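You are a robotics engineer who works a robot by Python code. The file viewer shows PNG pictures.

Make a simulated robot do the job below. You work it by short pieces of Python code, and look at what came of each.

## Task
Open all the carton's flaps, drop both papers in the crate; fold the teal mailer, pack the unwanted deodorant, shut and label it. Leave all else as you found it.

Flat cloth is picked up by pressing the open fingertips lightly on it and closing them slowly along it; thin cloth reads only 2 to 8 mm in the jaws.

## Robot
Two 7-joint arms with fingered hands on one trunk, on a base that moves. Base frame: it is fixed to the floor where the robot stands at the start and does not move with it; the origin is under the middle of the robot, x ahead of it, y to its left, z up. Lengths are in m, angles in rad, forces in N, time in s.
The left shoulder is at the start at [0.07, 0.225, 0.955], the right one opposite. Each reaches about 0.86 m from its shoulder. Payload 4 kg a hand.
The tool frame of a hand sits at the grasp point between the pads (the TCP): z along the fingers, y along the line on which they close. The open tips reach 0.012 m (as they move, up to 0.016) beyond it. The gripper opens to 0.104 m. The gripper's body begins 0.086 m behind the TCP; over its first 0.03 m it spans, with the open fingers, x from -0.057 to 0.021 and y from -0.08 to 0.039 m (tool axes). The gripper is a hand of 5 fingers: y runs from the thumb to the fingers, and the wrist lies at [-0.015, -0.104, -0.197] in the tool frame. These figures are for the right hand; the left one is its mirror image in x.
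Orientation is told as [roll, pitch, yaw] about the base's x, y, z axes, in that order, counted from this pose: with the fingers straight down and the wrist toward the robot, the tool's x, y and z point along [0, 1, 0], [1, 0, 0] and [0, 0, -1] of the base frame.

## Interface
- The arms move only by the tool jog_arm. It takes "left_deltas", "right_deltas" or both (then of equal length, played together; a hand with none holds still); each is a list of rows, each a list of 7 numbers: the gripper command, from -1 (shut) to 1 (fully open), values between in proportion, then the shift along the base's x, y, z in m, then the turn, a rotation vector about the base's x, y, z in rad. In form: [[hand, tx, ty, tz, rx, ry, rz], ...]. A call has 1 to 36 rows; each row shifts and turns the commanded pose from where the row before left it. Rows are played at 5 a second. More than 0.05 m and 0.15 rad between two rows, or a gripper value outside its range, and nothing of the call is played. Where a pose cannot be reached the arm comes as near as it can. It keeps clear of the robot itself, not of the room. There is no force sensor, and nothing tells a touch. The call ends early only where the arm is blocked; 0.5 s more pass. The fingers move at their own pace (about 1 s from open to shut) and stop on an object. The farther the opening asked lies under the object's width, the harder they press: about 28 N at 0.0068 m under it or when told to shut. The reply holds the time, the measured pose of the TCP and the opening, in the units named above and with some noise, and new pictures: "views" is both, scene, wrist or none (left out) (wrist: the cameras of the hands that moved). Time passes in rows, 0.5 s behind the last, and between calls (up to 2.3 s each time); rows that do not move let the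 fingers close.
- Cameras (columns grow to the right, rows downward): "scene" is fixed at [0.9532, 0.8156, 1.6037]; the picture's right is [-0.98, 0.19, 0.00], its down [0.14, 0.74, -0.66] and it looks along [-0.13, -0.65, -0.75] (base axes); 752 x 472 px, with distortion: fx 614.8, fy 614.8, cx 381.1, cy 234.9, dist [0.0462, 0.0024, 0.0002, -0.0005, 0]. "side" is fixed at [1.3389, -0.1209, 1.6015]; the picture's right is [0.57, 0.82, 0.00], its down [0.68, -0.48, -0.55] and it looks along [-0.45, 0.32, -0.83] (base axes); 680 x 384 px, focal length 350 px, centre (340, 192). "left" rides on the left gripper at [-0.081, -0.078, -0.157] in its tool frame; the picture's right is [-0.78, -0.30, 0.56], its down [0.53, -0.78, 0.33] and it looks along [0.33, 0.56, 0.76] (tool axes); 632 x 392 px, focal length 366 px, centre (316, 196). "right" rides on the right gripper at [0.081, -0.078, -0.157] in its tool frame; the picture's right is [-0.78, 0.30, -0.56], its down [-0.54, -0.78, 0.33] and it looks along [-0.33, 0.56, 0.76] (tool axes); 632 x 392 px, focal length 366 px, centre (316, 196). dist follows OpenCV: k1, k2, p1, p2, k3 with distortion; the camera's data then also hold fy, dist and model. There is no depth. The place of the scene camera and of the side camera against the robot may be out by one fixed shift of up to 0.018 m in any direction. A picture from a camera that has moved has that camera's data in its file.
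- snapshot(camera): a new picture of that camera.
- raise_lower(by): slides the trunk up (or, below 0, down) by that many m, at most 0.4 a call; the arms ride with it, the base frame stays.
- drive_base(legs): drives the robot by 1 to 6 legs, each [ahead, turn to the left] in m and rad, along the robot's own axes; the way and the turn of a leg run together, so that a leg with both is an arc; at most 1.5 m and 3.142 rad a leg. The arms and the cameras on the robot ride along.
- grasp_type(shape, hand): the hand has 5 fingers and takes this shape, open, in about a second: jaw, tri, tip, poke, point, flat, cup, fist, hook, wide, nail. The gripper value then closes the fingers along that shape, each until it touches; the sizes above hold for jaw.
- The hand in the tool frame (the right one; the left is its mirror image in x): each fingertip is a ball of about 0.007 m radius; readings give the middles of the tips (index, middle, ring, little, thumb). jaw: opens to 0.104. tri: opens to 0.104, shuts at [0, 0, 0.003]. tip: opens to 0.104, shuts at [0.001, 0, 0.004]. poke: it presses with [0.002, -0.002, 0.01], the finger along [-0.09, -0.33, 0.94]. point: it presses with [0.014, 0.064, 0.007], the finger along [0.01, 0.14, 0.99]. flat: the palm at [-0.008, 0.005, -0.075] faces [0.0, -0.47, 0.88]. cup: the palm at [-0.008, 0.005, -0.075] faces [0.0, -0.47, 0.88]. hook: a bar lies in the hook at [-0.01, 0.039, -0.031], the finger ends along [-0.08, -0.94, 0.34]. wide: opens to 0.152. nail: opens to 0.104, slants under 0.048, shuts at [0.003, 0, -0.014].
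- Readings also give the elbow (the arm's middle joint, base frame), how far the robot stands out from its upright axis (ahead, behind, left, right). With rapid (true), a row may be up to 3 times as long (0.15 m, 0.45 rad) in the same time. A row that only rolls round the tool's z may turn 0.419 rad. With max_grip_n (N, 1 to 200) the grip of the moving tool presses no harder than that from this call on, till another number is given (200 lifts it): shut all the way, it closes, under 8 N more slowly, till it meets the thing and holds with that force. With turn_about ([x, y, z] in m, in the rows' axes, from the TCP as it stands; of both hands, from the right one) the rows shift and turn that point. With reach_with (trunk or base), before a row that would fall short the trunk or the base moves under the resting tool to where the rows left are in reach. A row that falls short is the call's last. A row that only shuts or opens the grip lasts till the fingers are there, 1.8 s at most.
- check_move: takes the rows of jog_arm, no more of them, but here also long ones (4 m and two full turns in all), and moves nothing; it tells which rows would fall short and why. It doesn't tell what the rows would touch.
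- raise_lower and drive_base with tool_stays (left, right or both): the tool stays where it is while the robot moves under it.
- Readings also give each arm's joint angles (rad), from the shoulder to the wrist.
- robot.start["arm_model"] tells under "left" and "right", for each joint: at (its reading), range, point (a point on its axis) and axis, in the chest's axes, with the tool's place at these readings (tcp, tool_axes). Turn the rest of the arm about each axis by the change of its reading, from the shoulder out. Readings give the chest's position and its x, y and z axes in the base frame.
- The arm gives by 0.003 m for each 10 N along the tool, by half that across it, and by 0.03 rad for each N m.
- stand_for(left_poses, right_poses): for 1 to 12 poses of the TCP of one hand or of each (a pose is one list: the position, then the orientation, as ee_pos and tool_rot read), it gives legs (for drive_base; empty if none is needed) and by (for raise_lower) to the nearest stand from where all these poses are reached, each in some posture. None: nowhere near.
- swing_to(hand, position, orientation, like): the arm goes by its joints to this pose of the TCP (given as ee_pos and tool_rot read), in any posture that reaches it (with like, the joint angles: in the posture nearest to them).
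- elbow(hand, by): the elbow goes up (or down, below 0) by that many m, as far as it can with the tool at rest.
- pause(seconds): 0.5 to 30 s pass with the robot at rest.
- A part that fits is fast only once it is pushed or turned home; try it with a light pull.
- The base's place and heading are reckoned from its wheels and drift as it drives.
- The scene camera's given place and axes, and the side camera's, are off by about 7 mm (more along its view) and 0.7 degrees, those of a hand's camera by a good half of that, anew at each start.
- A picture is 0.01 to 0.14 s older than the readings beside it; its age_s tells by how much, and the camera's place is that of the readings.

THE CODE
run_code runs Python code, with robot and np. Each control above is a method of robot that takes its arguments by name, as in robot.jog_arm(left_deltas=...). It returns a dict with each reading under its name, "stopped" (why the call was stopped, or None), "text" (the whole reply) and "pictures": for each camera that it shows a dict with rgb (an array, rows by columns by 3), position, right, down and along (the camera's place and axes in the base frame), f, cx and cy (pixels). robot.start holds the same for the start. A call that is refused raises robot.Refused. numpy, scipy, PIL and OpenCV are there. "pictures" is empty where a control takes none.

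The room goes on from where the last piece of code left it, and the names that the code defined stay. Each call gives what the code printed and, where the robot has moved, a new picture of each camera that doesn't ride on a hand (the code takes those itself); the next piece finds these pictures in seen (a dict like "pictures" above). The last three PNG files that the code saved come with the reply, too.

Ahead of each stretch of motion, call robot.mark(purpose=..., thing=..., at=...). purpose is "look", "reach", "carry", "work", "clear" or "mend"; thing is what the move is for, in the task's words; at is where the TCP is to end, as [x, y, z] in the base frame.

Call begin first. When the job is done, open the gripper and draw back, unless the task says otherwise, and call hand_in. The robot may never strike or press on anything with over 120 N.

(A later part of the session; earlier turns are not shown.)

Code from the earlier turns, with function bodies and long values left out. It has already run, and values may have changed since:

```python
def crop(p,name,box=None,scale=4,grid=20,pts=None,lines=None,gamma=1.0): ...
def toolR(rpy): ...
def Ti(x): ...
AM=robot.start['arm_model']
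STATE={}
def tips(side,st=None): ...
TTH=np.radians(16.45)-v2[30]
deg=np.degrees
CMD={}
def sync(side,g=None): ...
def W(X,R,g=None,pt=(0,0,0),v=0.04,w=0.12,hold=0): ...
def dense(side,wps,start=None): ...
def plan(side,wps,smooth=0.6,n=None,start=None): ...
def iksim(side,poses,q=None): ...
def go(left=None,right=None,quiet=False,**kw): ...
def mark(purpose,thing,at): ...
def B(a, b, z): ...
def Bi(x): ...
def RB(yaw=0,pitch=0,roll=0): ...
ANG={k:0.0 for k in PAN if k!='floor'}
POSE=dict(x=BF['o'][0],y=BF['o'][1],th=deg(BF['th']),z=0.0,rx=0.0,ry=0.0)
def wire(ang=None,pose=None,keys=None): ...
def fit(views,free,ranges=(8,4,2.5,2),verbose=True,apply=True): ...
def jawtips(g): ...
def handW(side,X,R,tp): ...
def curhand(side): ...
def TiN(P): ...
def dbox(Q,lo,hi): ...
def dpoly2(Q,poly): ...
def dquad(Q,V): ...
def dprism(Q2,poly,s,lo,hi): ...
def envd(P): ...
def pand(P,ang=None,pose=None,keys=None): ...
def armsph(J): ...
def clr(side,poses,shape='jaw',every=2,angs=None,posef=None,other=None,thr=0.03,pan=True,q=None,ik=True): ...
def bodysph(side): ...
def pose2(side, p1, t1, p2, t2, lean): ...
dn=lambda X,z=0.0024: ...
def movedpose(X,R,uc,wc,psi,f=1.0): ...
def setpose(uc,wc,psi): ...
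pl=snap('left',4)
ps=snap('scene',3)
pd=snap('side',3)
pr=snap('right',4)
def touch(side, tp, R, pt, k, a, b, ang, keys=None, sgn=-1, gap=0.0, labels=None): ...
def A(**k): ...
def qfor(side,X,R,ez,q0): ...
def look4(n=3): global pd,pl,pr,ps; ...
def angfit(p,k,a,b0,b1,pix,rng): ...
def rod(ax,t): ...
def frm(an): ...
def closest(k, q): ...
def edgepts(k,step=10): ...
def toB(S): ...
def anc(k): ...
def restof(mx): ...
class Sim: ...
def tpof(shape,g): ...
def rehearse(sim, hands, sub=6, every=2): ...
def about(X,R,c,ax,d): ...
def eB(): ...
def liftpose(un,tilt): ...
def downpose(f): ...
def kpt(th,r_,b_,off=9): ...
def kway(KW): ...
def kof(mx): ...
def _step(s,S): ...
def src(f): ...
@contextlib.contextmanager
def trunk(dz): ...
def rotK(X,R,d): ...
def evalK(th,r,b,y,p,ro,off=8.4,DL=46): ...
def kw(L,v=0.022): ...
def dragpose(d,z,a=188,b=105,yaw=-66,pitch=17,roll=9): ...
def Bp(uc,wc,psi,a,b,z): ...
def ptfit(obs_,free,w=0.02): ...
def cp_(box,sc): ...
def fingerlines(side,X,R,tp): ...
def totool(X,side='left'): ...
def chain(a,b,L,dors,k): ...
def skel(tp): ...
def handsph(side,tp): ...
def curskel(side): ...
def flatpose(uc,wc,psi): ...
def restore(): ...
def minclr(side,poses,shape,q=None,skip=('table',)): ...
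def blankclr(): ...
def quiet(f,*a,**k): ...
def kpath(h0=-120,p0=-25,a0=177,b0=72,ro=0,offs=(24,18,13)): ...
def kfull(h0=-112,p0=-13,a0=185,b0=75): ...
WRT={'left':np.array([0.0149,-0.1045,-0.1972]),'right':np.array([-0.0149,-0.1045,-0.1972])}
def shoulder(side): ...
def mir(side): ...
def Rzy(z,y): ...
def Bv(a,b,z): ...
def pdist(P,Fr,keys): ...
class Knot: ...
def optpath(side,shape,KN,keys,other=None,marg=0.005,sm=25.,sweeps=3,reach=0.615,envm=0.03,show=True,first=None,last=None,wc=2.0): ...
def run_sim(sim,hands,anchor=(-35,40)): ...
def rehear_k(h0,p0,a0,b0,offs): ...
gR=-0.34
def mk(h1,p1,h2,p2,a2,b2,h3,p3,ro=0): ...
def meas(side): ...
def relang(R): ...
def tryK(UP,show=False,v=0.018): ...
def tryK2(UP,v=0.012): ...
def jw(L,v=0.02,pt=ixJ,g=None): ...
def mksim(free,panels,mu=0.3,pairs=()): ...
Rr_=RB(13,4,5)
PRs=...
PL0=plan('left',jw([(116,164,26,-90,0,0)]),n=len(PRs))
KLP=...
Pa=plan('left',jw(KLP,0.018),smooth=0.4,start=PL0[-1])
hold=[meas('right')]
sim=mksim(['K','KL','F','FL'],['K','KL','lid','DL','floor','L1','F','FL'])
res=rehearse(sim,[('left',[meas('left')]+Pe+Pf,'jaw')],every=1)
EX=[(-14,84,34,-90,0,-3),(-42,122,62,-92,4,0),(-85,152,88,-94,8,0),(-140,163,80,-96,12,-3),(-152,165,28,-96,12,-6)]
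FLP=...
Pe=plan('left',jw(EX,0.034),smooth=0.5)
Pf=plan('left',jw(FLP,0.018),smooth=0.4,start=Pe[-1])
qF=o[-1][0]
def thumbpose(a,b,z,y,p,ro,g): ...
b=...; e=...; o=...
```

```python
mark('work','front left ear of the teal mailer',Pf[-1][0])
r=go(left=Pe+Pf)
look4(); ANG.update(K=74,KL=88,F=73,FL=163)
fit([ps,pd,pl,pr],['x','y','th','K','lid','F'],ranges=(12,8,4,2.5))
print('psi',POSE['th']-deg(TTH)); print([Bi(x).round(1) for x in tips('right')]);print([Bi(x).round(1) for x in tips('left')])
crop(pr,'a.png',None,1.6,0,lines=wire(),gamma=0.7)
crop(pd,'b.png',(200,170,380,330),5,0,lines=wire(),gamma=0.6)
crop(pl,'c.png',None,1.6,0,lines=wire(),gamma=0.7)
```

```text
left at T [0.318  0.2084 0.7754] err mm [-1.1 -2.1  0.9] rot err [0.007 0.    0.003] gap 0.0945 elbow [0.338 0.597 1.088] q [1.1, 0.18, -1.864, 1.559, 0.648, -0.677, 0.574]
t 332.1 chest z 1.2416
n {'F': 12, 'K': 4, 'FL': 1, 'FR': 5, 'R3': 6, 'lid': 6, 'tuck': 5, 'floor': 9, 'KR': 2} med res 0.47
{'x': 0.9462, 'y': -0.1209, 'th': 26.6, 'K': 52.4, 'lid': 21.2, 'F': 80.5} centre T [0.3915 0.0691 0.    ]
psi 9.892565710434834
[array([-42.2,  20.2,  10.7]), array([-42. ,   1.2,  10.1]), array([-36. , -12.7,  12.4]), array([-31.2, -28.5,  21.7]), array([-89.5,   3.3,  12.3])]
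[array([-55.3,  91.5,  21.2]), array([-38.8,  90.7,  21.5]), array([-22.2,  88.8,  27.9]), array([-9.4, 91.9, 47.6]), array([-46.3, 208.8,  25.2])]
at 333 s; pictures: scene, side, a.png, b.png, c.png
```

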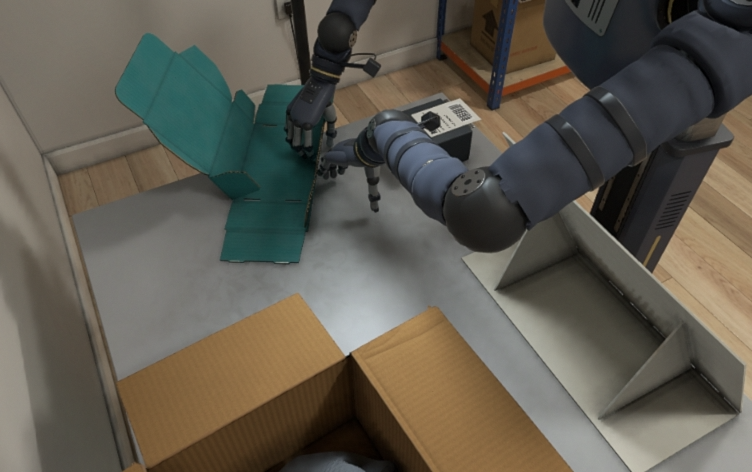

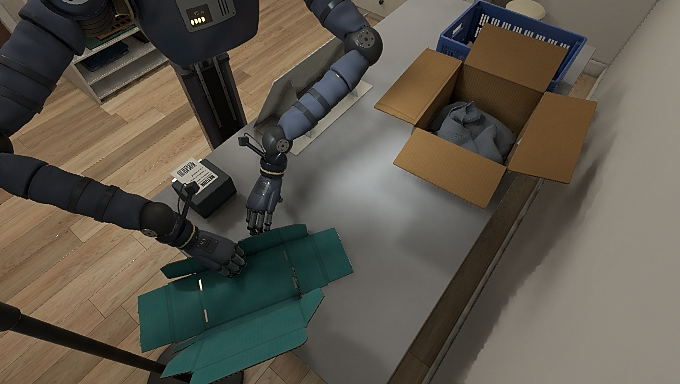

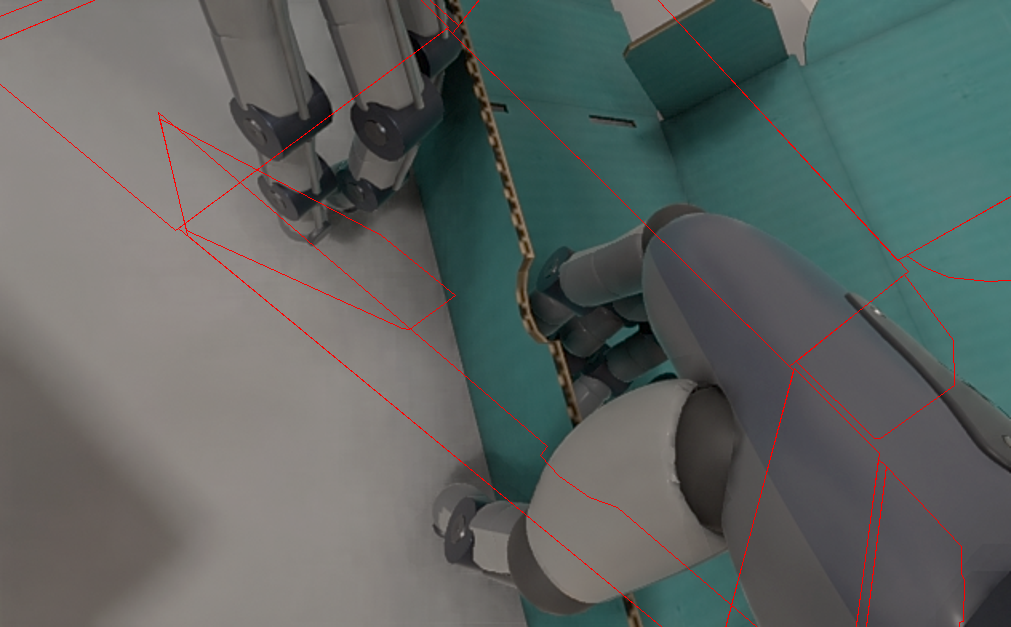

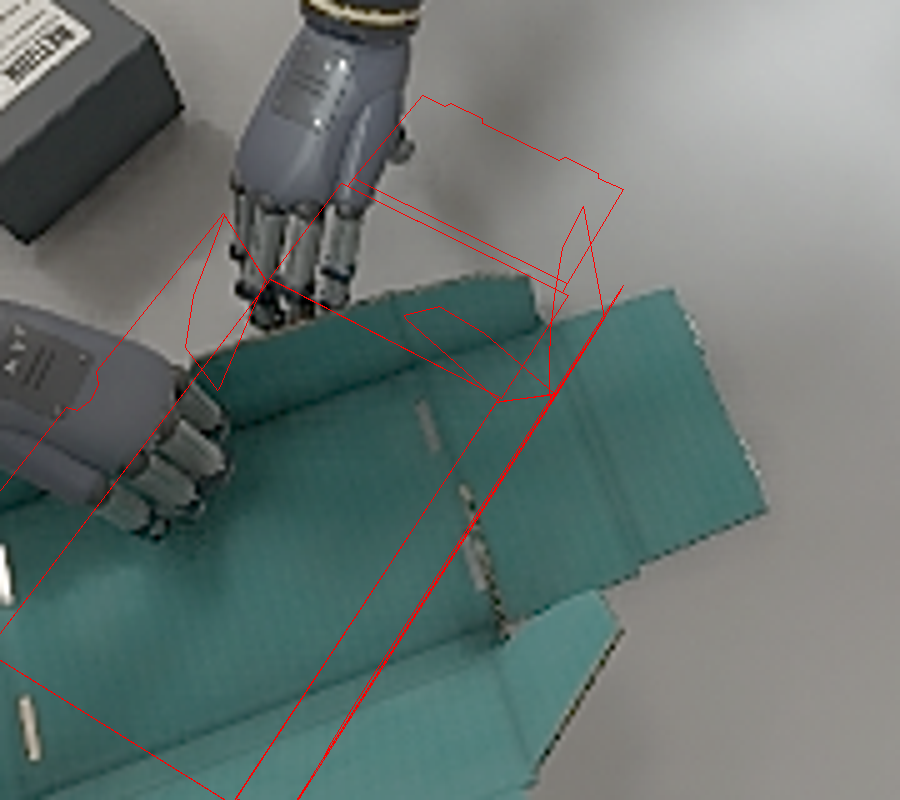

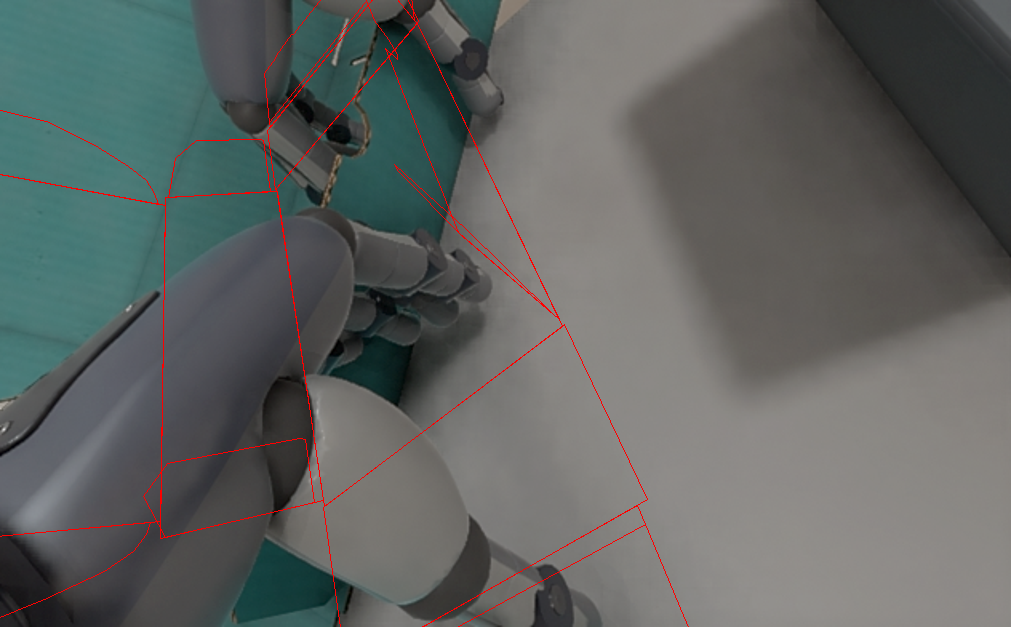

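```python
ANG.update(K=74,KL=85,F=84,FL=-3,lid=-8,DL=36,L1=1); setpose(0.39,0.04,-30)
ob=[(ps,'L3',68,257,(219.5,260.5)),(ps,'L3',-68,257,(300,262)),(pd,'L3',68,257,(353,271.5)),(pd,'L3',-68,257,(334,227.5)),(pd,'R3',-68,-257,(138,296)),(pd,'R3',68,-257,(141,351)),(ps,'R3',68,-257,(268,85))]
ptfit(ob,['x','y','th'],w=0.002)
fit([ps,pd,pl,pr],['x','y','th','K','lid','F'],ranges=(8,4,2.5))
fit([ps,pd,pl,pr],['x','y','th','K','lid','F','FL','FR','KR','L1','R1','DL','rx','ry','z'],ranges=(6,4,2.5))
print('psi',POSE['th']-deg(TTH)); print([Bi(x).round(1) for x in tips('right')]);print([Bi(x).round(1) for x in tips('left')])
crop(pr,'a.png',None,1.6,0,lines=wire(),gamma=0.7)
crop(ps,'b.png',(190,120,350,280),6,0,gamma=0.6)
crop(pd,'c.png',(200,190,380,330),5,0,lines=wire(),gamma=0.6)
```

```text
res [0.4 0.7 1.4 0.1 0.4 0.6 0.2 0.9 0.5 0.9 0.5 0.4 0.2 1.3]
{'x': 0.9649, 'y': -0.1376, 'th': -13.5613}
n {'floor': 69, 'F': 91, 'K': 15, 'FL': 40, 'FR': 33, 'KL': 20, 'KR': 30, 'L1': 32, 'R1': 14, 'L3': 80, 'R3': 58, 'lid': 2, 'DL': 2, 'DR': 9} med res 0.3
{'x': 0.9657, 'y': -0.1383, 'th': -13.5, 'K': 60.3, 'lid': 21.1, 'F': 84.6} centre T [0.4052 0.0469 0.    ]
n {'floor': 66, 'F': 91, 'K': 19, 'FL': 36, 'FR': 32, 'KL': 23, 'KR': 32, 'L1': 31, 'R1': 21, 'L3': 80, 'R3': 60, 'lid': 3, 'tuck': 2, 'DL': 3, 'DR': 6} med res 0.28
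{'x': 0.9654, 'y': -0.139, 'th': -13.6, 'K': 60.2, 'lid': 24.9, 'F': 84.7, 'FL': -1.3, 'FR': -9.8, 'KR': -9.3, 'L1': 1.3, 'R1': -2.3, 'DL': 65.1, 'rx': -0.4, 'ry': -0.3, 'z': 0.0006} centre T [0.4047 0.0463 0.    ]
psi -30.32606111939436
[array([-68.1,   1.2,  10.7]), array([-55.7, -13.1,  10.1]), array([-42.2, -19.9,  12.4]), array([-28.3, -28.9,  21.7]), array([-93.3, -42.2,  12.3])]
[array([-124.2,   47.2,   21.2]), array([-111.1,   57.3,   21.5]), array([-97.1,  66.5,  27.9]), array([-89.4,  77.1,  47.6]), array([-193. ,  142.6,   25.2])]
at 333 s; pictures: a.png, b.png, c.png
```

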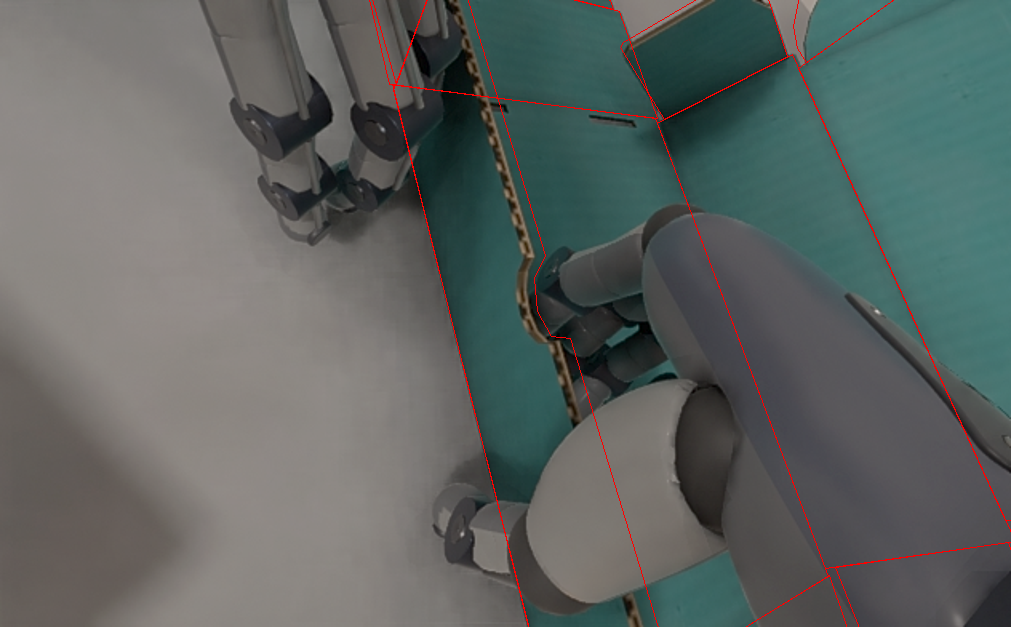

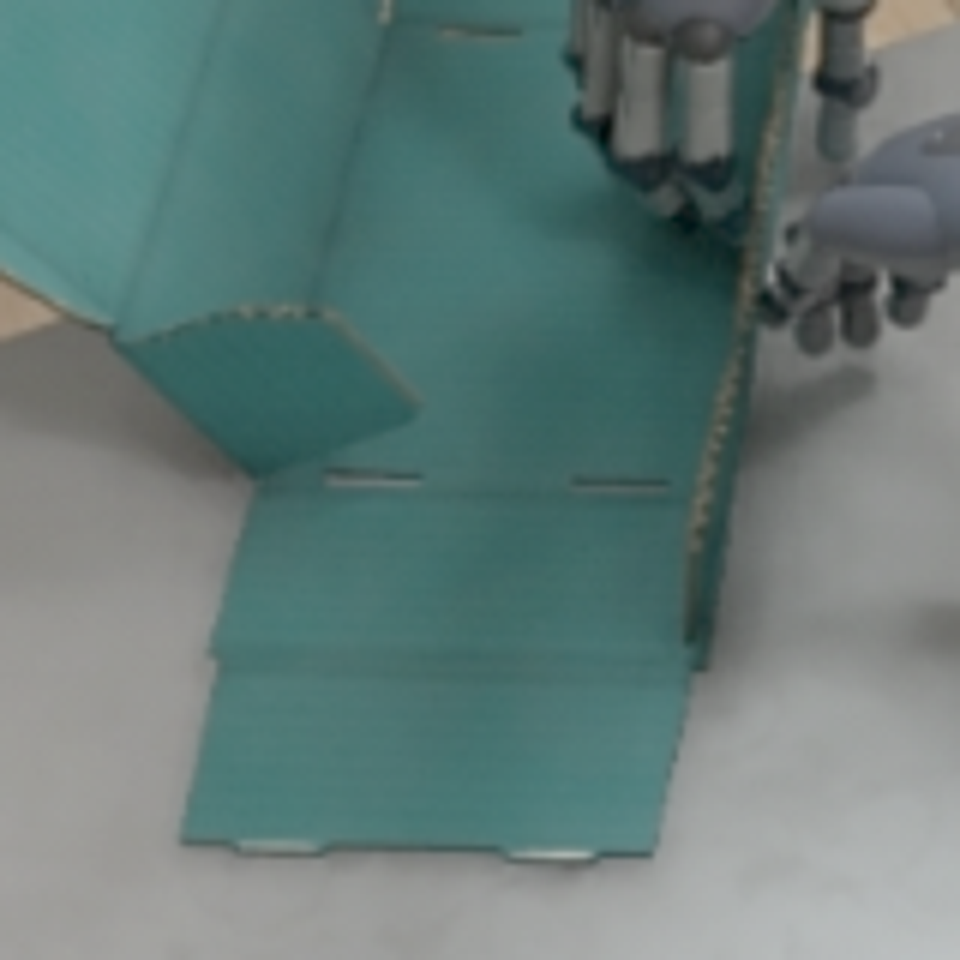

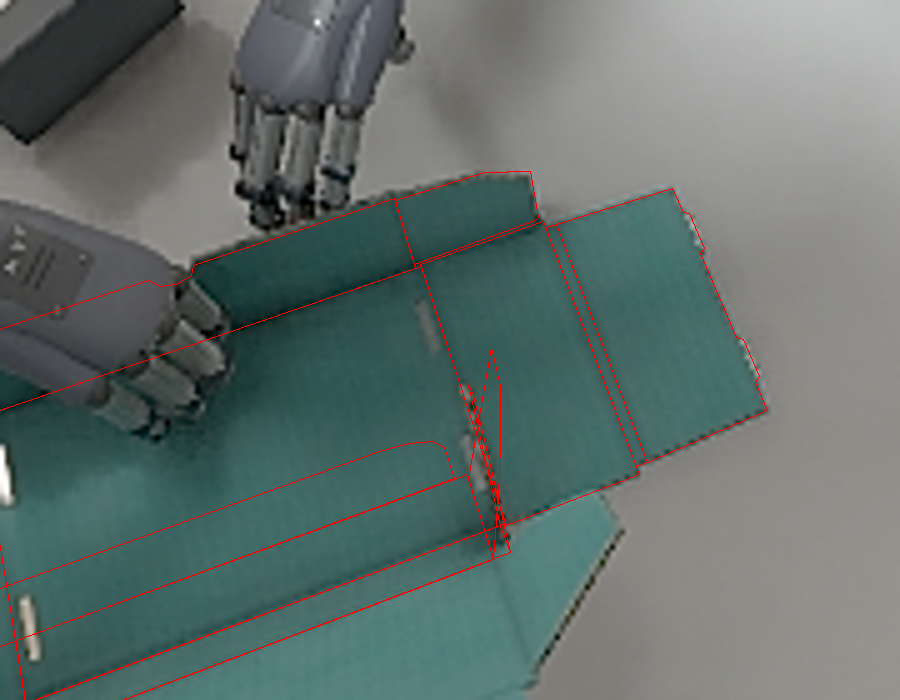

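```python
POSE.update(z=0,rx=0,ry=0); ANG.update(K=66,lid=-8,DL=36,R1=0)
d_=cp_((200,190),5); s_=cp_((190,120),6); l_=cp_((0,0),1.6)
ob=[(pd,'DL',260,164,d_(622,532)),(pd,'DL',208,164,d_(600,492)),(pd,'lid',287,105,d_(535,680)),(ps,'K',142,113,s_(122,345)),(ps,'KL',80,183,s_(420,405)),(ps,'KL',124,183,s_(330,312)),(pr,'K',142,113,l_(788,57)),(pr,'KL',80,183,l_(627,48))]
ptfit(ob,['K','lid','DL','KL'],w=0.002)
fit([ps,pd,pl,pr],['x','y','th','K','lid','DL','KR','tuck'],ranges=(6,4,2.5))
crop(ps,'b.png',(90,10,370,280),3.6,0,lines=wire(),gamma=0.6)
crop(pd,'c.png',(120,190,380,384),4,0,lines=wire(),gamma=0.6)
```

```text
res [0.3 0.1 0.  0.7 1.  0.2 1.9 0.  0.3 0.2 0.3 0.3 2.4 0.9 0.3 0. ]
{'K': 59.9436, 'lid': -5.3908, 'DL': 31.9226, 'KL': 87.7693}
n {'floor': 69, 'F': 89, 'K': 15, 'FL': 35, 'FR': 32, 'KL': 21, 'KR': 38, 'L1': 30, 'R1': 22, 'L3': 80, 'R3': 63, 'lid': 7, 'DL': 50, 'DR': 54, 'tuck': 77} med res 0.31
{'x': 0.9657, 'y': -0.1381, 'th': -13.5, 'K': 61.5, 'lid': -7.9, 'DL': 34.8, 'KR': -8.3, 'tuck': 0.1} centre T [0.4052 0.0471 0.    ]
at 333 s; pictures: b.png, c.png
```

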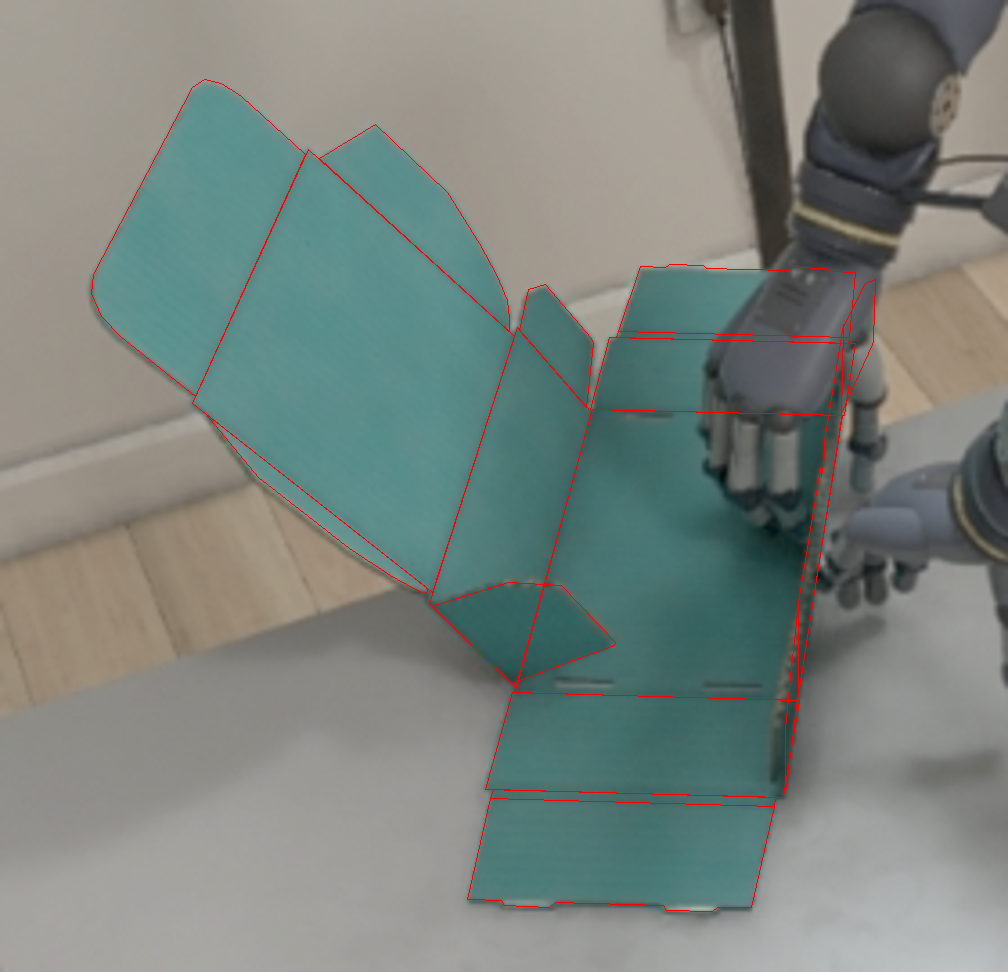

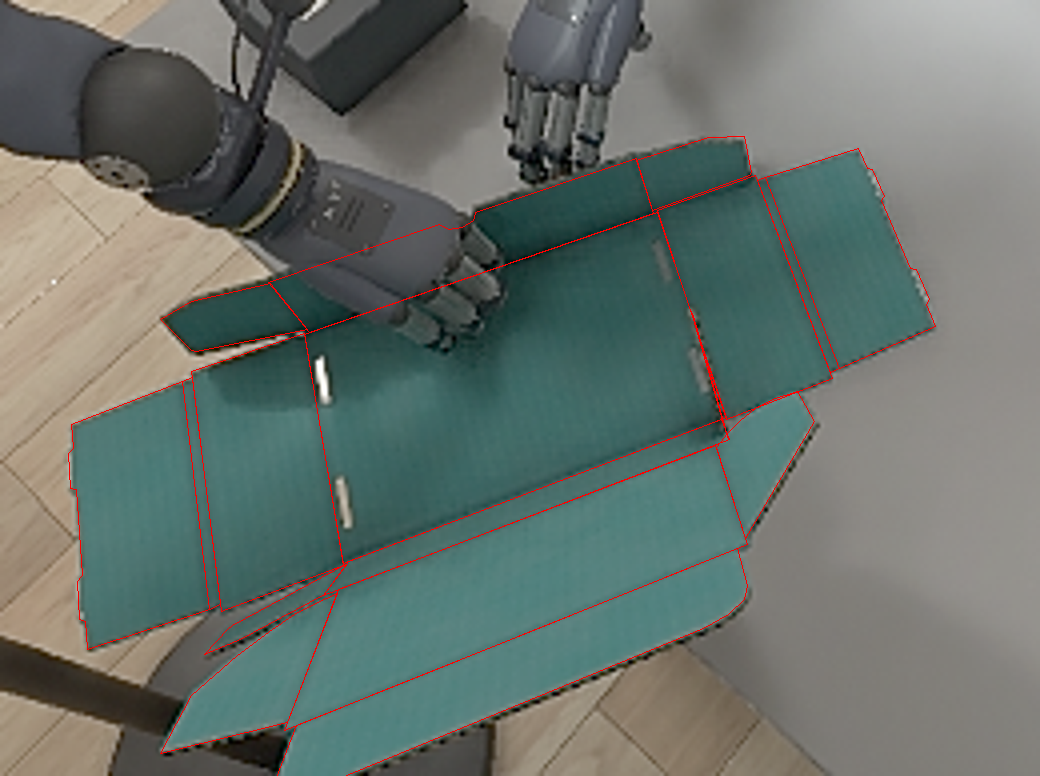

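```python
ANG.update(K=61,lid=-7.5,DL=34,KL=88,F=84.6,FL=-1.3)
print(relang(CMD['left'][1]),relang(CMD['right'][1]),Bi(CMD['right'][0]))
gL=0.6; tpL=jawtips(gL)*mir('left')
RL=RB(-42,0.5,-4)
def Lhold(z,a=-64.5,b=94): return B(a,b,z)-RL@tpL[4]
Xh=Lhold(10.2); print('tips',[Bi(Xh+RL@t).round(0) for t in tpL])
clr('left',[(Xh,RL,gL)],'jaw',thr=0.05,other=bodysph('right'))
S_,L_=handW('left',Xh,RL,jawtips(gL))
for Fa in (85,88,90,92):
    d=pand(S_[:,:3],A(F=Fa),None,['F'])['F']-S_[:,3]; print(Fa,round(d.min()*1e3,1),L_[d.argmin()],Bi(S_[d.argmin(),:3]).round(0))
for nm,an in (('K94',A(K=94,lid=30)),('K85',A(K=85,lid=10))):
    D=pand(S_[:,:3],an,None,['K','lid','DL','KL','tuck']); print(nm,{k:(round((d-S_[:,3]).min()*1e3),str(L_[(d-S_[:,3]).argmin()])) for k,d in D.items()})
Xc=CMD['left'][0]
PL=plan('left',[W(Xc+Bv(-0.008,0.012,0.035),CMD['left'][1],v=0.025),W(Xc+Bv(0.02,0.03,0.075),RL,g=0.8,v=0.03),W(Lhold(92,-72,112),RL,g=gL,v=0.03),W(Lhold(60,-60,96),RL,v=0.025),W(Lhold(24,-63,94),RL,v=0.02),W(Lhold(3.5),RL,v=0.01)],smooth=0.5)
print(len(PL),minclr('left',PL,'jaw')[:2]); clr('left',PL,'jaw',every=1,thr=0.03,other=bodysph('right'))
```

```text
[-51.5   0.    5. ] [52.3  4.   5. ] [-80.938  -23.8988   3.    ]
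tips [array([ 4., 24.,  9.]), array([16., 36.,  7.]), array([28., 48., 10.]), array([37., 62., 26.]), array([-65.,  94.,  10.])]
0 [0.412 0.114 0.762] q [ 1.12 -0.19 -1.86  0.74  1.52 -0.48 -0.06] | table/middle -0, floor/middle -3, F/thumbM -3, other/indexM 22
85 -3.0 thumbM [-69.  97.  35.]
88 -4.9 thumbP [-68.  94.  65.]
90 -7.1 thumbP [-68.  94.  65.]
92 -9.3 thumbP [-68.  94.  65.]
K94 {'K': (21, 'littleM'), 'lid': (19, 'palm'), 'DL': (9, 'wrist'), 'KL': (23, 'palm'), 'tuck': (26, 'wrist')}
K85 {'K': (27, 'littleM'), 'lid': (32, 'littleP'), 'DL': (45, 'palm'), 'KL': (21, 'palm'), 'tuck': (105, 'wrist')}
15 (np.float64(4.656328393814907e-05), {})
0 [0.319 0.212 0.778] q [ 1.11  0.19 -1.86  1.57  0.65 -0.67  0.57] | F/littleM 2
1 [0.319 0.219 0.796] q [ 1.14  0.23 -1.85  1.64  0.67 -0.7   0.58] | F/little 4
2 [0.326 0.224 0.818] q [ 1.18  0.26 -1.83  1.68  0.74 -0.72  0.59] | 
3 [0.342 0.225 0.838] q [ 1.22  0.28 -1.8   1.67  0.86 -0.71  0.59] | 
4 [0.359 0.214 0.848] q [ 1.24  0.26 -1.78  1.6   0.97 -0.7   0.56] | 
5 [0.375 0.191 0.847] q [ 1.26  0.19 -1.78  1.47  1.05 -0.67  0.48] | 
6 [0.392 0.167 0.846] q [ 1.26  0.11 -1.78  1.33  1.15 -0.65  0.39] | 
7 [0.407 0.144 0.844] q [ 1.25  0.02 -1.77  1.18  1.25 -0.64  0.27] | 
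8 [0.415 0.126 0.832] q [ 1.22 -0.05 -1.76  1.03  1.32 -0.62  0.16] | F/thumb 8
9 [0.416 0.115 0.812] q [ 1.18 -0.11 -1.75  0.92  1.35 -0.6   0.08] | F/thumb 7, other/index 29
10 [0.415 0.113 0.792] q [ 1.14 -0.14 -1.75  0.84  1.37 -0.57  0.02] | F/thumbM 3, other/index 26
11 [0.413 0.113 0.775] q [ 1.1  -0.17 -1.75  0.79  1.39 -0.55 -0.03] | F/thumbM -0, other/indexM 24
12 [0.413 0.113 0.765] q [ 1.08 -0.18 -1.75  0.74  1.4  -0.54 -0.07] | table/middle 2, floor/middle -0, F/thumbM -2, other/indexM 22
13 [0.412 0.113 0.757] q [ 1.06 -0.19 -1.74  0.71  1.41 -0.53 -0.1 ] | table/middle -5, floor/middle -7, F/thumbM -3, FL/thumbM 8, other/indexP 22
14 [0.412 0.114 0.755] q [ 1.06 -0.2  -1.74  0.7   1.42 -0.53 -0.11] | table/middle -7, floor/middle -7, F/thumbM -3, FL/thumbM 8, other/indexP 21
at 333 s; pictures: none, as the robot has not moved
```

```python
look4()
print(ANG); print(POSE)
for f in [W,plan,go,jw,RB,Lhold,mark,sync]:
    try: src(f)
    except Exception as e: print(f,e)
```

```text
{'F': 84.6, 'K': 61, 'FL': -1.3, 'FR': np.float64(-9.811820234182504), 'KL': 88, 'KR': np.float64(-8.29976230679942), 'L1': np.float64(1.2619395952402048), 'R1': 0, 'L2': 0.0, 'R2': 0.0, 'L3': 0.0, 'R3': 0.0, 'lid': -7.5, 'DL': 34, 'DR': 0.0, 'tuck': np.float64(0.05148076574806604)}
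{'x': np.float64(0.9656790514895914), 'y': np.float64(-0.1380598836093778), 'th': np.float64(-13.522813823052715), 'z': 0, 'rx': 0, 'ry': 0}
at 336 s; pictures: none, as the robot has not moved
```

```python
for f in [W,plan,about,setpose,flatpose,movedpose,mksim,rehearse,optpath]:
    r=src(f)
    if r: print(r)
crop(ps,'a.png',None,2,40,lines=wire())
crop(pd,'b.png',None,2,40,lines=wire())
crop(pr,'c.png',None,2,40,lines=wire())
```

```text
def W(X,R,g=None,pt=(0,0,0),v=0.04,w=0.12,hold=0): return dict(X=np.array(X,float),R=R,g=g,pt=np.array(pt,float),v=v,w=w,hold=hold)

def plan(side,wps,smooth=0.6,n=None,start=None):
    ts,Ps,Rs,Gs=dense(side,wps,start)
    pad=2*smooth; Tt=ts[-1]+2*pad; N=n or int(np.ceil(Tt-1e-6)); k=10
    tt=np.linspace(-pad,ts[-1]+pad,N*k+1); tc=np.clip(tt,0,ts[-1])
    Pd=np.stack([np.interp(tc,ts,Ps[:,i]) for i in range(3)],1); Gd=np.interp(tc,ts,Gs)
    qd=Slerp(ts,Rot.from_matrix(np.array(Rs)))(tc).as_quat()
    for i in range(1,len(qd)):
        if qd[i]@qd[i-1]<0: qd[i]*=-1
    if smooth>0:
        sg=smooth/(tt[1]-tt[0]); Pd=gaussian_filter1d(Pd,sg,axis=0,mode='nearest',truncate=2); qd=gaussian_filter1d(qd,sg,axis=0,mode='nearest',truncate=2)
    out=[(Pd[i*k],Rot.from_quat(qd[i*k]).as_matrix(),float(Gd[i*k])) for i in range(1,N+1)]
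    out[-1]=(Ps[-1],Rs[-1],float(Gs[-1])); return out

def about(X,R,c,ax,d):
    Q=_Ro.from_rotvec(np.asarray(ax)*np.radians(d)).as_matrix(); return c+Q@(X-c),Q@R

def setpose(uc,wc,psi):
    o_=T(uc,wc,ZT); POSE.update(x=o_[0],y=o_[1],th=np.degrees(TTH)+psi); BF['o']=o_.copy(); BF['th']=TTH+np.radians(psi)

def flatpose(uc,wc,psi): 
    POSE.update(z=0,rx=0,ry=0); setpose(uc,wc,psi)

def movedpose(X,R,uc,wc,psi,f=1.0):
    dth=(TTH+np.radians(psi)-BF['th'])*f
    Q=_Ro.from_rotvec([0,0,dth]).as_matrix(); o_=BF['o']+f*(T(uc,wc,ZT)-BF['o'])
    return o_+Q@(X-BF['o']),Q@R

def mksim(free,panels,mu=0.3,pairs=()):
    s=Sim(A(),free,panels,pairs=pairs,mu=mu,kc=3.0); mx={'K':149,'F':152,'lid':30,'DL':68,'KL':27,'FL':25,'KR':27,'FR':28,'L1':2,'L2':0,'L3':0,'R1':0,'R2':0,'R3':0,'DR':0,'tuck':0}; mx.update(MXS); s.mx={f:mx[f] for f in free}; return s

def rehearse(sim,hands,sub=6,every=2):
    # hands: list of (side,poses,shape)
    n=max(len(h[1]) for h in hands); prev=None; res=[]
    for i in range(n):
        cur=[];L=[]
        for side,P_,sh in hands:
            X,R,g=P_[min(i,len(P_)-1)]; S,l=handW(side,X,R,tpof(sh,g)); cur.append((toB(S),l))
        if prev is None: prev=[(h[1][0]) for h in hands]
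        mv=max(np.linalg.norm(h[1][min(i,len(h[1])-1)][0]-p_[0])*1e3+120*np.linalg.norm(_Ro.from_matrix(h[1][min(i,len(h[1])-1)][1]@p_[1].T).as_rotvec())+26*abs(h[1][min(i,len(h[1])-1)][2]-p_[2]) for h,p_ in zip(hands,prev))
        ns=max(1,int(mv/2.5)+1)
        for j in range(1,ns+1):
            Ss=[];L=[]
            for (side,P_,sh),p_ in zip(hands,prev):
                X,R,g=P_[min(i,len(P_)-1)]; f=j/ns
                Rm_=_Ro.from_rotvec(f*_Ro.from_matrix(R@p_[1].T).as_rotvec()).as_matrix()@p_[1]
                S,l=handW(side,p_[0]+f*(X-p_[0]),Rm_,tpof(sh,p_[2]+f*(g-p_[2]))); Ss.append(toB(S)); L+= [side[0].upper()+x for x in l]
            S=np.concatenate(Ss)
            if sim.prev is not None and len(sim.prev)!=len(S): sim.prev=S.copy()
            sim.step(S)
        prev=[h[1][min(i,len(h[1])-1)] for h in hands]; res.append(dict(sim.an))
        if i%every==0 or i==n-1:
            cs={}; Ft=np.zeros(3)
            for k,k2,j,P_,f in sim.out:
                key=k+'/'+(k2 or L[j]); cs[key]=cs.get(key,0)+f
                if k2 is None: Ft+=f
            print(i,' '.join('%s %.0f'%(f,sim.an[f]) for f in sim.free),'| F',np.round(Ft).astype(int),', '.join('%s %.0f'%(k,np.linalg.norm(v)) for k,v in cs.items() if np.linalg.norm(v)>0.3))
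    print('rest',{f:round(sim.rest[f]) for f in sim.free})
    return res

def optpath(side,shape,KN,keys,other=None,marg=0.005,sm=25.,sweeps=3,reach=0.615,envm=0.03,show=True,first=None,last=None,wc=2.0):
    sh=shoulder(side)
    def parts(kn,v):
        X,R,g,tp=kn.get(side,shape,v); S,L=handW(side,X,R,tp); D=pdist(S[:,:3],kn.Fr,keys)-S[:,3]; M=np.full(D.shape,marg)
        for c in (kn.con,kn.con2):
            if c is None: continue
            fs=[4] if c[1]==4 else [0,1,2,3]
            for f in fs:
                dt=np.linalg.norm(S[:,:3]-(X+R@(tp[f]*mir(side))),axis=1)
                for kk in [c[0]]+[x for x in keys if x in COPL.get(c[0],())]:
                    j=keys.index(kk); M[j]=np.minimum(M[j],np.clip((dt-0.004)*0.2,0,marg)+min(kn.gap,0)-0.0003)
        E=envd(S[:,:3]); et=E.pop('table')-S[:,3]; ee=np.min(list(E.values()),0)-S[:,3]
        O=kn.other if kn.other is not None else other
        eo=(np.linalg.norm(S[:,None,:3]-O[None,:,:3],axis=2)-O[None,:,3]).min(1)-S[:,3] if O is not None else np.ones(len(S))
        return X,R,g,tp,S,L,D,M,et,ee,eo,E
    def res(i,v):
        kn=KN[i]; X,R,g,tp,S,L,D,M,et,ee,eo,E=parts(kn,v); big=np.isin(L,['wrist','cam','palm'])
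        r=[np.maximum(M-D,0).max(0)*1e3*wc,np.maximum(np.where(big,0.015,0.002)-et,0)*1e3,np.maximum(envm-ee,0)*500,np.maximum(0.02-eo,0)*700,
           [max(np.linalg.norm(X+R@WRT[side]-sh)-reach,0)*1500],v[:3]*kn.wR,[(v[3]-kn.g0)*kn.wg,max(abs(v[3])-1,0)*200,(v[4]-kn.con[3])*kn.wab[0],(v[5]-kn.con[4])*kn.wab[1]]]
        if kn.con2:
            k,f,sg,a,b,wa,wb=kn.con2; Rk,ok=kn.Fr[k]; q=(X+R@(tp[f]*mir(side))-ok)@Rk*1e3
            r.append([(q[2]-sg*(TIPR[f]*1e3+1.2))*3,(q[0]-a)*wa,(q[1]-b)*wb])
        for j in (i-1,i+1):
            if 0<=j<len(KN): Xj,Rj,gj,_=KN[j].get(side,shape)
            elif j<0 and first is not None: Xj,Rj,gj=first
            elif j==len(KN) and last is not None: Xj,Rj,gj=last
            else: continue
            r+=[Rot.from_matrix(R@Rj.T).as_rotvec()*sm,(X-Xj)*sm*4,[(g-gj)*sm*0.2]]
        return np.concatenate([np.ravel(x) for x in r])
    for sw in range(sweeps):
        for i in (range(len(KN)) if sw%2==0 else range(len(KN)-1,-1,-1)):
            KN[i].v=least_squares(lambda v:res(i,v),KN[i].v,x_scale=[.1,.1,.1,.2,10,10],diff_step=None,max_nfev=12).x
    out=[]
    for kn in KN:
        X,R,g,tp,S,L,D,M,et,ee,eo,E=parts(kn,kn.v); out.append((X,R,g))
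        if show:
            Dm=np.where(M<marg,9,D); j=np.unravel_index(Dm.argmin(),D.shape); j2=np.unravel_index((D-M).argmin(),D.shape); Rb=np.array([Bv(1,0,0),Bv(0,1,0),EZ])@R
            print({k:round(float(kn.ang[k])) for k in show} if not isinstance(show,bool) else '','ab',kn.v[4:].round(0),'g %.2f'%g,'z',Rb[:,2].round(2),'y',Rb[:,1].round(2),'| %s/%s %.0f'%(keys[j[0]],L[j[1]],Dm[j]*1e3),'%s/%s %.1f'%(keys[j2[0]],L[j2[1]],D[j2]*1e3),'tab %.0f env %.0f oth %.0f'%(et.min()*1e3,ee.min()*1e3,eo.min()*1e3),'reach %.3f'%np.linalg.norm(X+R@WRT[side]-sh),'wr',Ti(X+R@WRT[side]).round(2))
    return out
at 336 s; pictures: a.png, b.png, c.png
```

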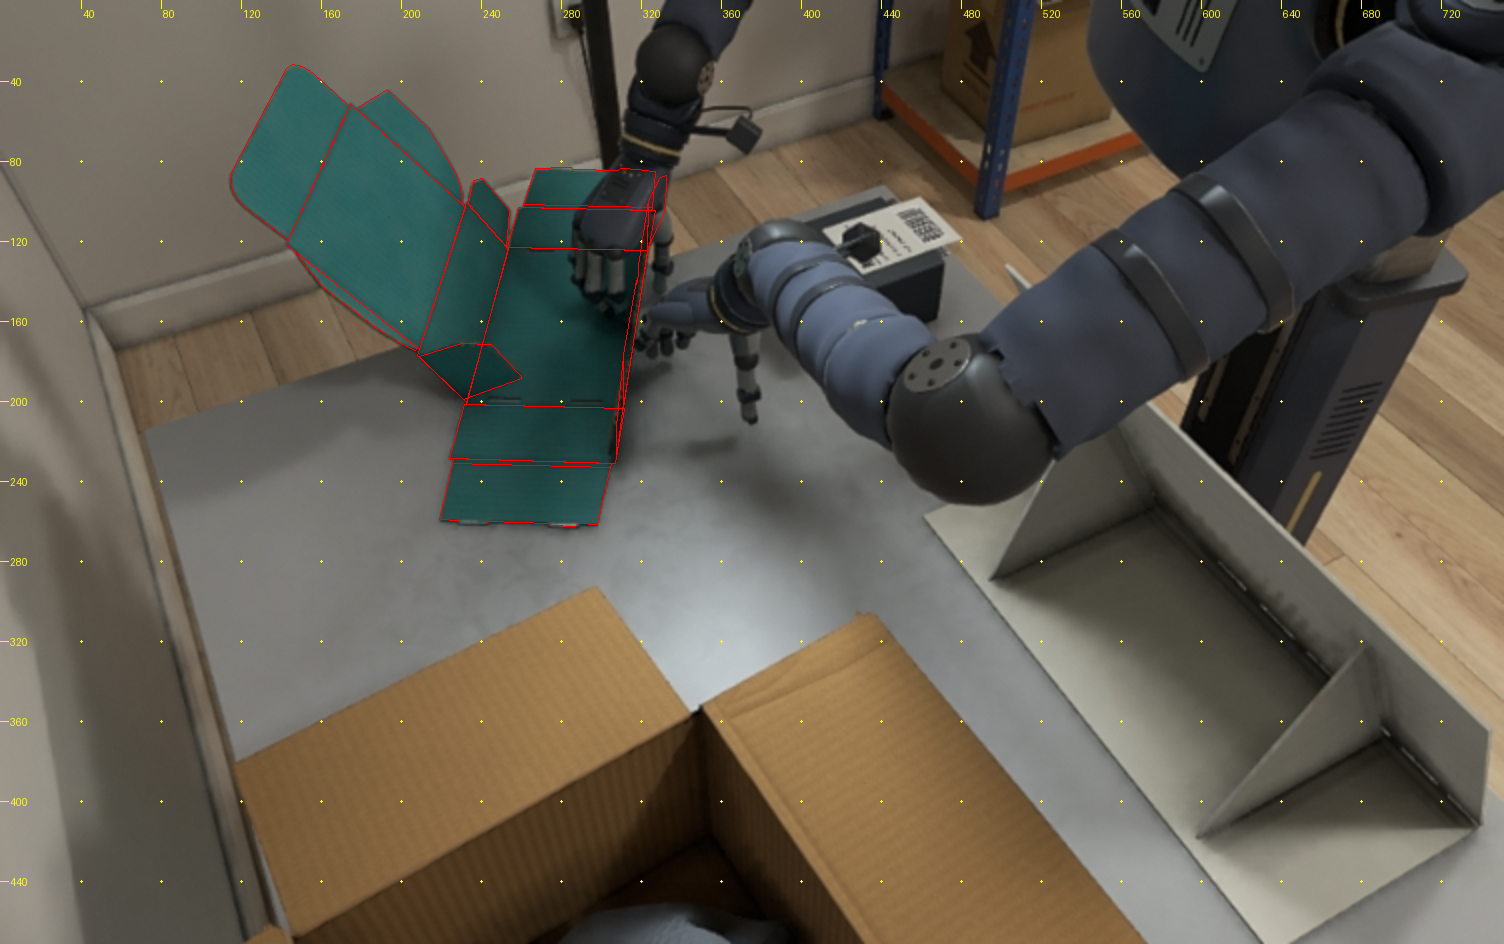

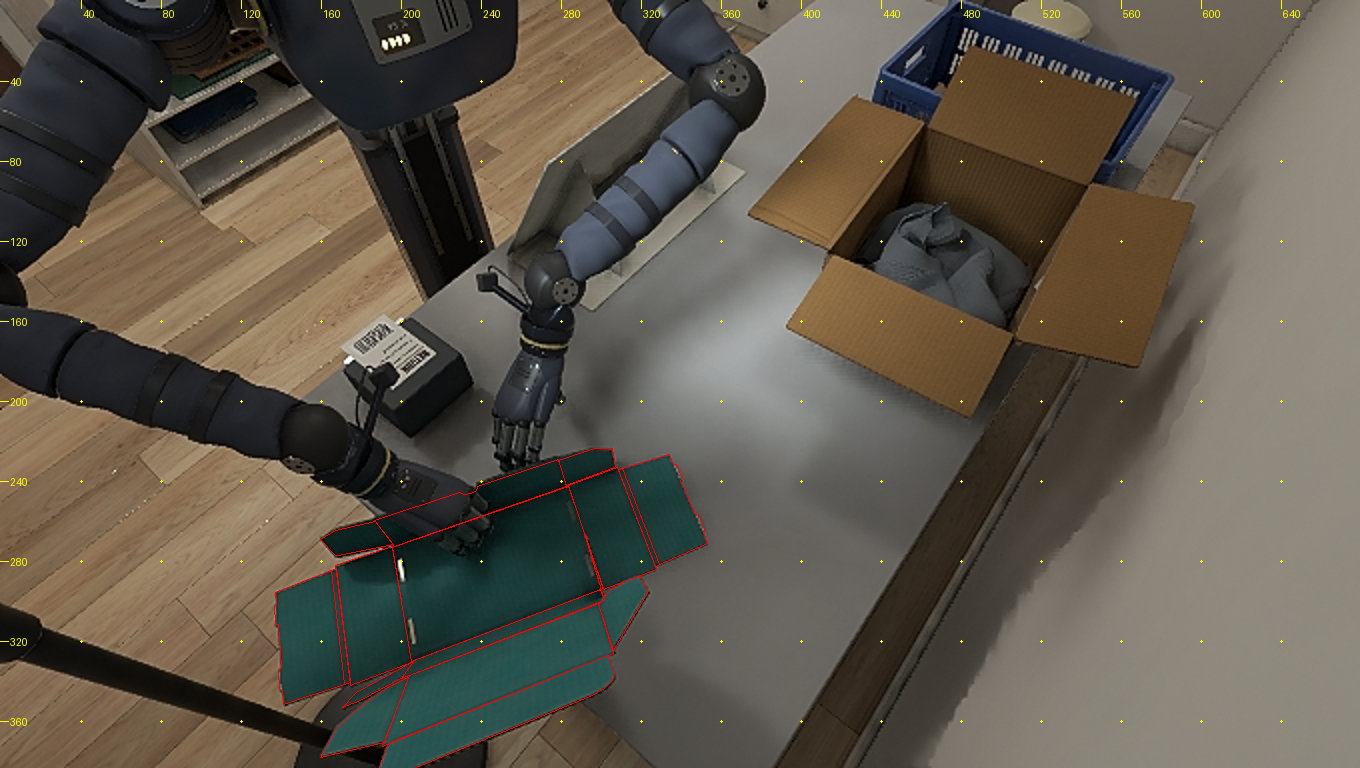

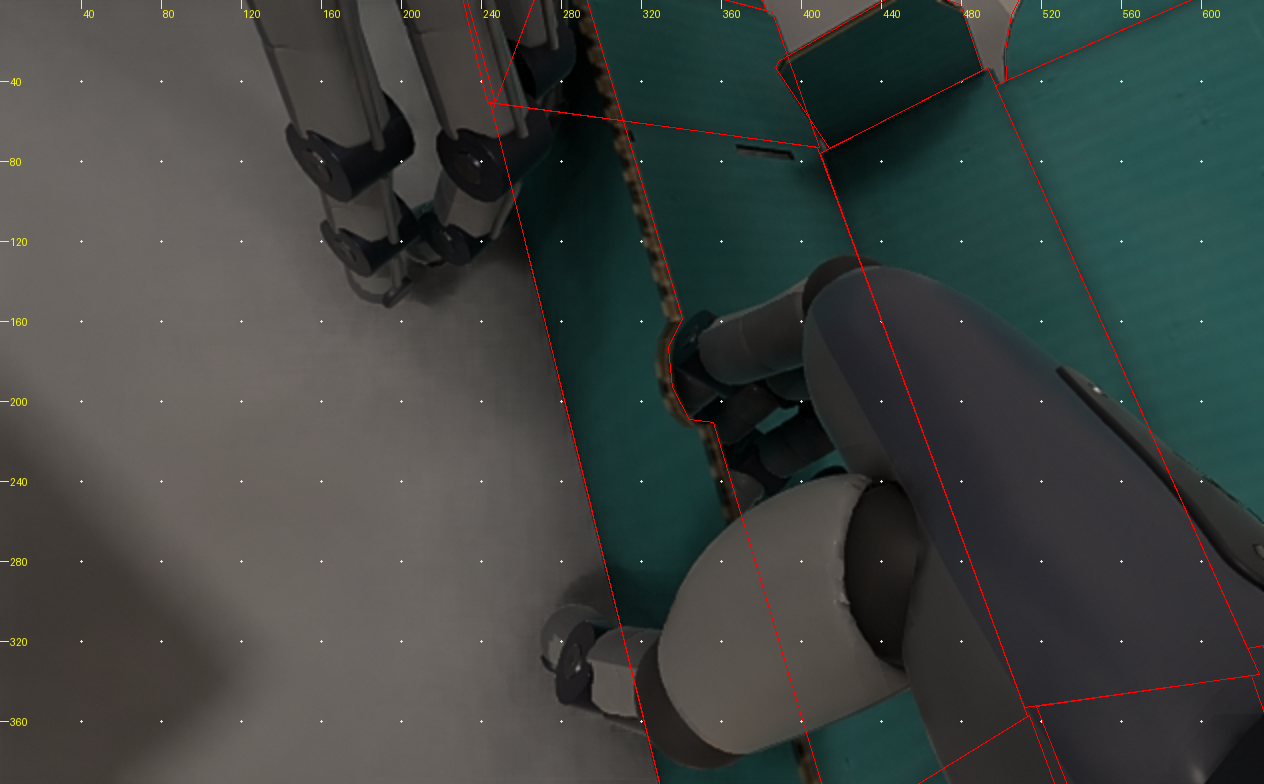

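```python
print(gL,tpL, relang(RL))
print('left now',Bi(CMD['left'][0]),relang(CMD['left'][1]))
print('right now',Bi(CMD['right'][0]),relang(CMD['right'][1]))
for i,(X,R,g) in enumerate(PL): print(i,np.round(Bi(X)),np.round(relang(R)),round(g,2))
for a in (-57,-55,-52):
    X=Lhold(12,a,94)
    print(a,[np.round(Bi(X+RL@t)) for t in tpL])
    clr('left',[(X,RL,gL)],'jaw',other=curskel('right') if False else None)
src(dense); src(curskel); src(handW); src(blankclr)
```

```text
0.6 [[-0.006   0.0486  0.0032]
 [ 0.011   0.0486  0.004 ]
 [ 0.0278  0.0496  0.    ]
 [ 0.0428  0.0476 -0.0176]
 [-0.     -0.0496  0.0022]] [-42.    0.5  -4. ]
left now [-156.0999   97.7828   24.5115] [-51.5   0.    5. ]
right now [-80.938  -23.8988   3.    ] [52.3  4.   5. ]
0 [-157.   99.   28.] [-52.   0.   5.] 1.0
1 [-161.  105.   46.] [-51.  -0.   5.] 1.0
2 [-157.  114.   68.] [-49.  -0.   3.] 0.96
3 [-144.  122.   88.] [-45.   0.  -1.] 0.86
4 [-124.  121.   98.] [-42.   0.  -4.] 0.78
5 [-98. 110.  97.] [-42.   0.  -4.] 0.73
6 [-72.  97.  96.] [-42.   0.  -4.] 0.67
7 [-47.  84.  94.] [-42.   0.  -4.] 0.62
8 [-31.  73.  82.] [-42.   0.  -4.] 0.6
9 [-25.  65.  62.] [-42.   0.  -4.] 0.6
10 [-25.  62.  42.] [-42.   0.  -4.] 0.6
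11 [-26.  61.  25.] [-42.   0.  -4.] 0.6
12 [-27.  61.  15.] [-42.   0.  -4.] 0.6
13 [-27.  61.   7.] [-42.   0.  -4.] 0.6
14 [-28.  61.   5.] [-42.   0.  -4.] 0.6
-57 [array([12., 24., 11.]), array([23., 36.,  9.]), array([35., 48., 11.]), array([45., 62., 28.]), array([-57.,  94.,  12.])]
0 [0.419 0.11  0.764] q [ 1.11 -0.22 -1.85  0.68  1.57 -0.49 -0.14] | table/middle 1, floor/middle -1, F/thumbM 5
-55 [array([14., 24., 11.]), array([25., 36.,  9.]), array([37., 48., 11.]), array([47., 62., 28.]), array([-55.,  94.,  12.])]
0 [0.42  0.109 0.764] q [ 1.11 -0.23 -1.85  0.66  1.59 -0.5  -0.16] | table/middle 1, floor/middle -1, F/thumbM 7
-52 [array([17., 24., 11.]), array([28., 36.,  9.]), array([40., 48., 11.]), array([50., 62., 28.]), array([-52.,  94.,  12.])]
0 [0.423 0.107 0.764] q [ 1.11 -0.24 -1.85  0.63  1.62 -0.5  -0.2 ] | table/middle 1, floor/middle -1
at 336 s; pictures: none, as the robot has not moved
```

```python
XL=Lhold(2,-57,94)
wl=[W(B(-160,108,60),RB(-50,0,4),g=1.0,v=0.03),W(B(-135,122,100),RB(-42,0.5,-4),g=0.8,v=0.03),W(Lhold(98,-54,98),RL,g=gL,v=0.035),W(Lhold(30,-55,94),RL,g=gL,v=0.025),W(Lhold(14,-57,94),RL,g=gL,v=0.012),W(XL,RL,g=gL,v=0.007)]
PL=plan('left',wl)
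SR_=handW('right',*meas('right')[:2],jawtips(gR))[0] if False else handW('right',np.array(STATE['right_ee_pos']),toolR(STATE['right_tool_rot']),jawtips(gR))[0]
clr('left',PL,'jaw',every=1,other=SR_)
# drag target
for tgt in [(0.37,0.165,0),(0.37,0.165,-5),(0.385,0.165,0)]:
    X2,R2=movedpose(XL,RL,*tgt)
    PD=[(*movedpose(XL,RL,*tgt,f),gL) for f in np.linspace(0,1,9)]
    e,c,o=minclr('left',PL[-1:]+PD,'jaw',iksim('left',PL)[-1][0])
    print(tgt,e,c,np.round(o[-1][0],2),np.linalg.norm(X2+R2@WRT['left']-shoulder('left')))
print(robot.start['arm_model']['left'] if False else [j['range'] for j in AM['left']['joints']] if 'joints' in AM['left'] else AM['left'].keys())
```

```text
0 [0.32  0.211 0.778] q [ 1.11  0.19 -1.86  1.57  0.65 -0.67  0.57] | F/littleM 1
1 [0.322 0.216 0.797] q [ 1.14  0.22 -1.85  1.62  0.68 -0.7   0.58] | F/little 0
2 [0.331 0.22  0.823] q [ 1.18  0.25 -1.82  1.66  0.77 -0.72  0.59] | F/ring 3
3 [0.348 0.216 0.843] q [ 1.23  0.26 -1.79  1.63  0.9  -0.71  0.58] | 
4 [0.367 0.195 0.85 ] q [ 1.25  0.2  -1.78  1.52  1.02 -0.69  0.52] | 
5 [0.386 0.167 0.85 ] q [ 1.26  0.11 -1.77  1.36  1.13 -0.66  0.41] | 
6 [0.405 0.139 0.85 ] q [ 1.26  0.01 -1.76  1.18  1.25 -0.65  0.28] | 
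7 [0.419 0.117 0.843] q [ 1.24 -0.08 -1.74  1.    1.35 -0.64  0.14] | 
8 [0.422 0.111 0.823] q [ 1.19 -0.12 -1.73  0.9   1.38 -0.62  0.05] | 
9 [0.421 0.11  0.799] q [ 1.14 -0.16 -1.73  0.82  1.4  -0.59 -0.01] | 
10 [0.42  0.109 0.779] q [ 1.1  -0.19 -1.73  0.74  1.42 -0.56 -0.08] | F/thumbM 8, other/indexM 29
11 [0.419 0.11  0.767] q [ 1.07 -0.2  -1.72  0.69  1.44 -0.55 -0.13] | table/middle 5, floor/middle 3, F/thumbM 6, other/indexM 28
12 [0.419 0.11  0.759] q [ 1.05 -0.22 -1.71  0.65  1.45 -0.54 -0.17] | table/middle -3, floor/middle -5, F/thumbM 4, other/indexP 27
13 [0.419 0.11  0.755] q [ 1.04 -0.23 -1.71  0.63  1.46 -0.54 -0.19] | table/middle -8, floor/middle -7, F/thumbM 4, other/indexP 26
14 [0.419 0.11  0.754] q [ 1.04 -0.23 -1.71  0.62  1.46 -0.54 -0.2 ] | table/middle -9, floor/thumb -8, F/thumbM 4, other/indexP 26
(0.37, 0.165, 0) 4.3322883724304844e-05 {} [ 0.94  0.21 -1.73  1.53  0.34 -0.94  1.25] 0.49022256029216127
(0.37, 0.165, -5) 0.00015664823164368149 {} [ 0.96  0.22 -1.75  1.51  0.4  -0.85  1.16] 0.49338752425916976
(0.385, 0.165, 0) 3.9200974087520006e-05 {} [ 0.96  0.2  -1.73  1.49  0.38 -0.9   1.23] 0.49797617042319703
dict_keys(['at', 'range', 'point', 'axis', 'slides', 'tcp', 'tool_axes'])
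at 336 s; pictures: none, as the robot has not moved
```

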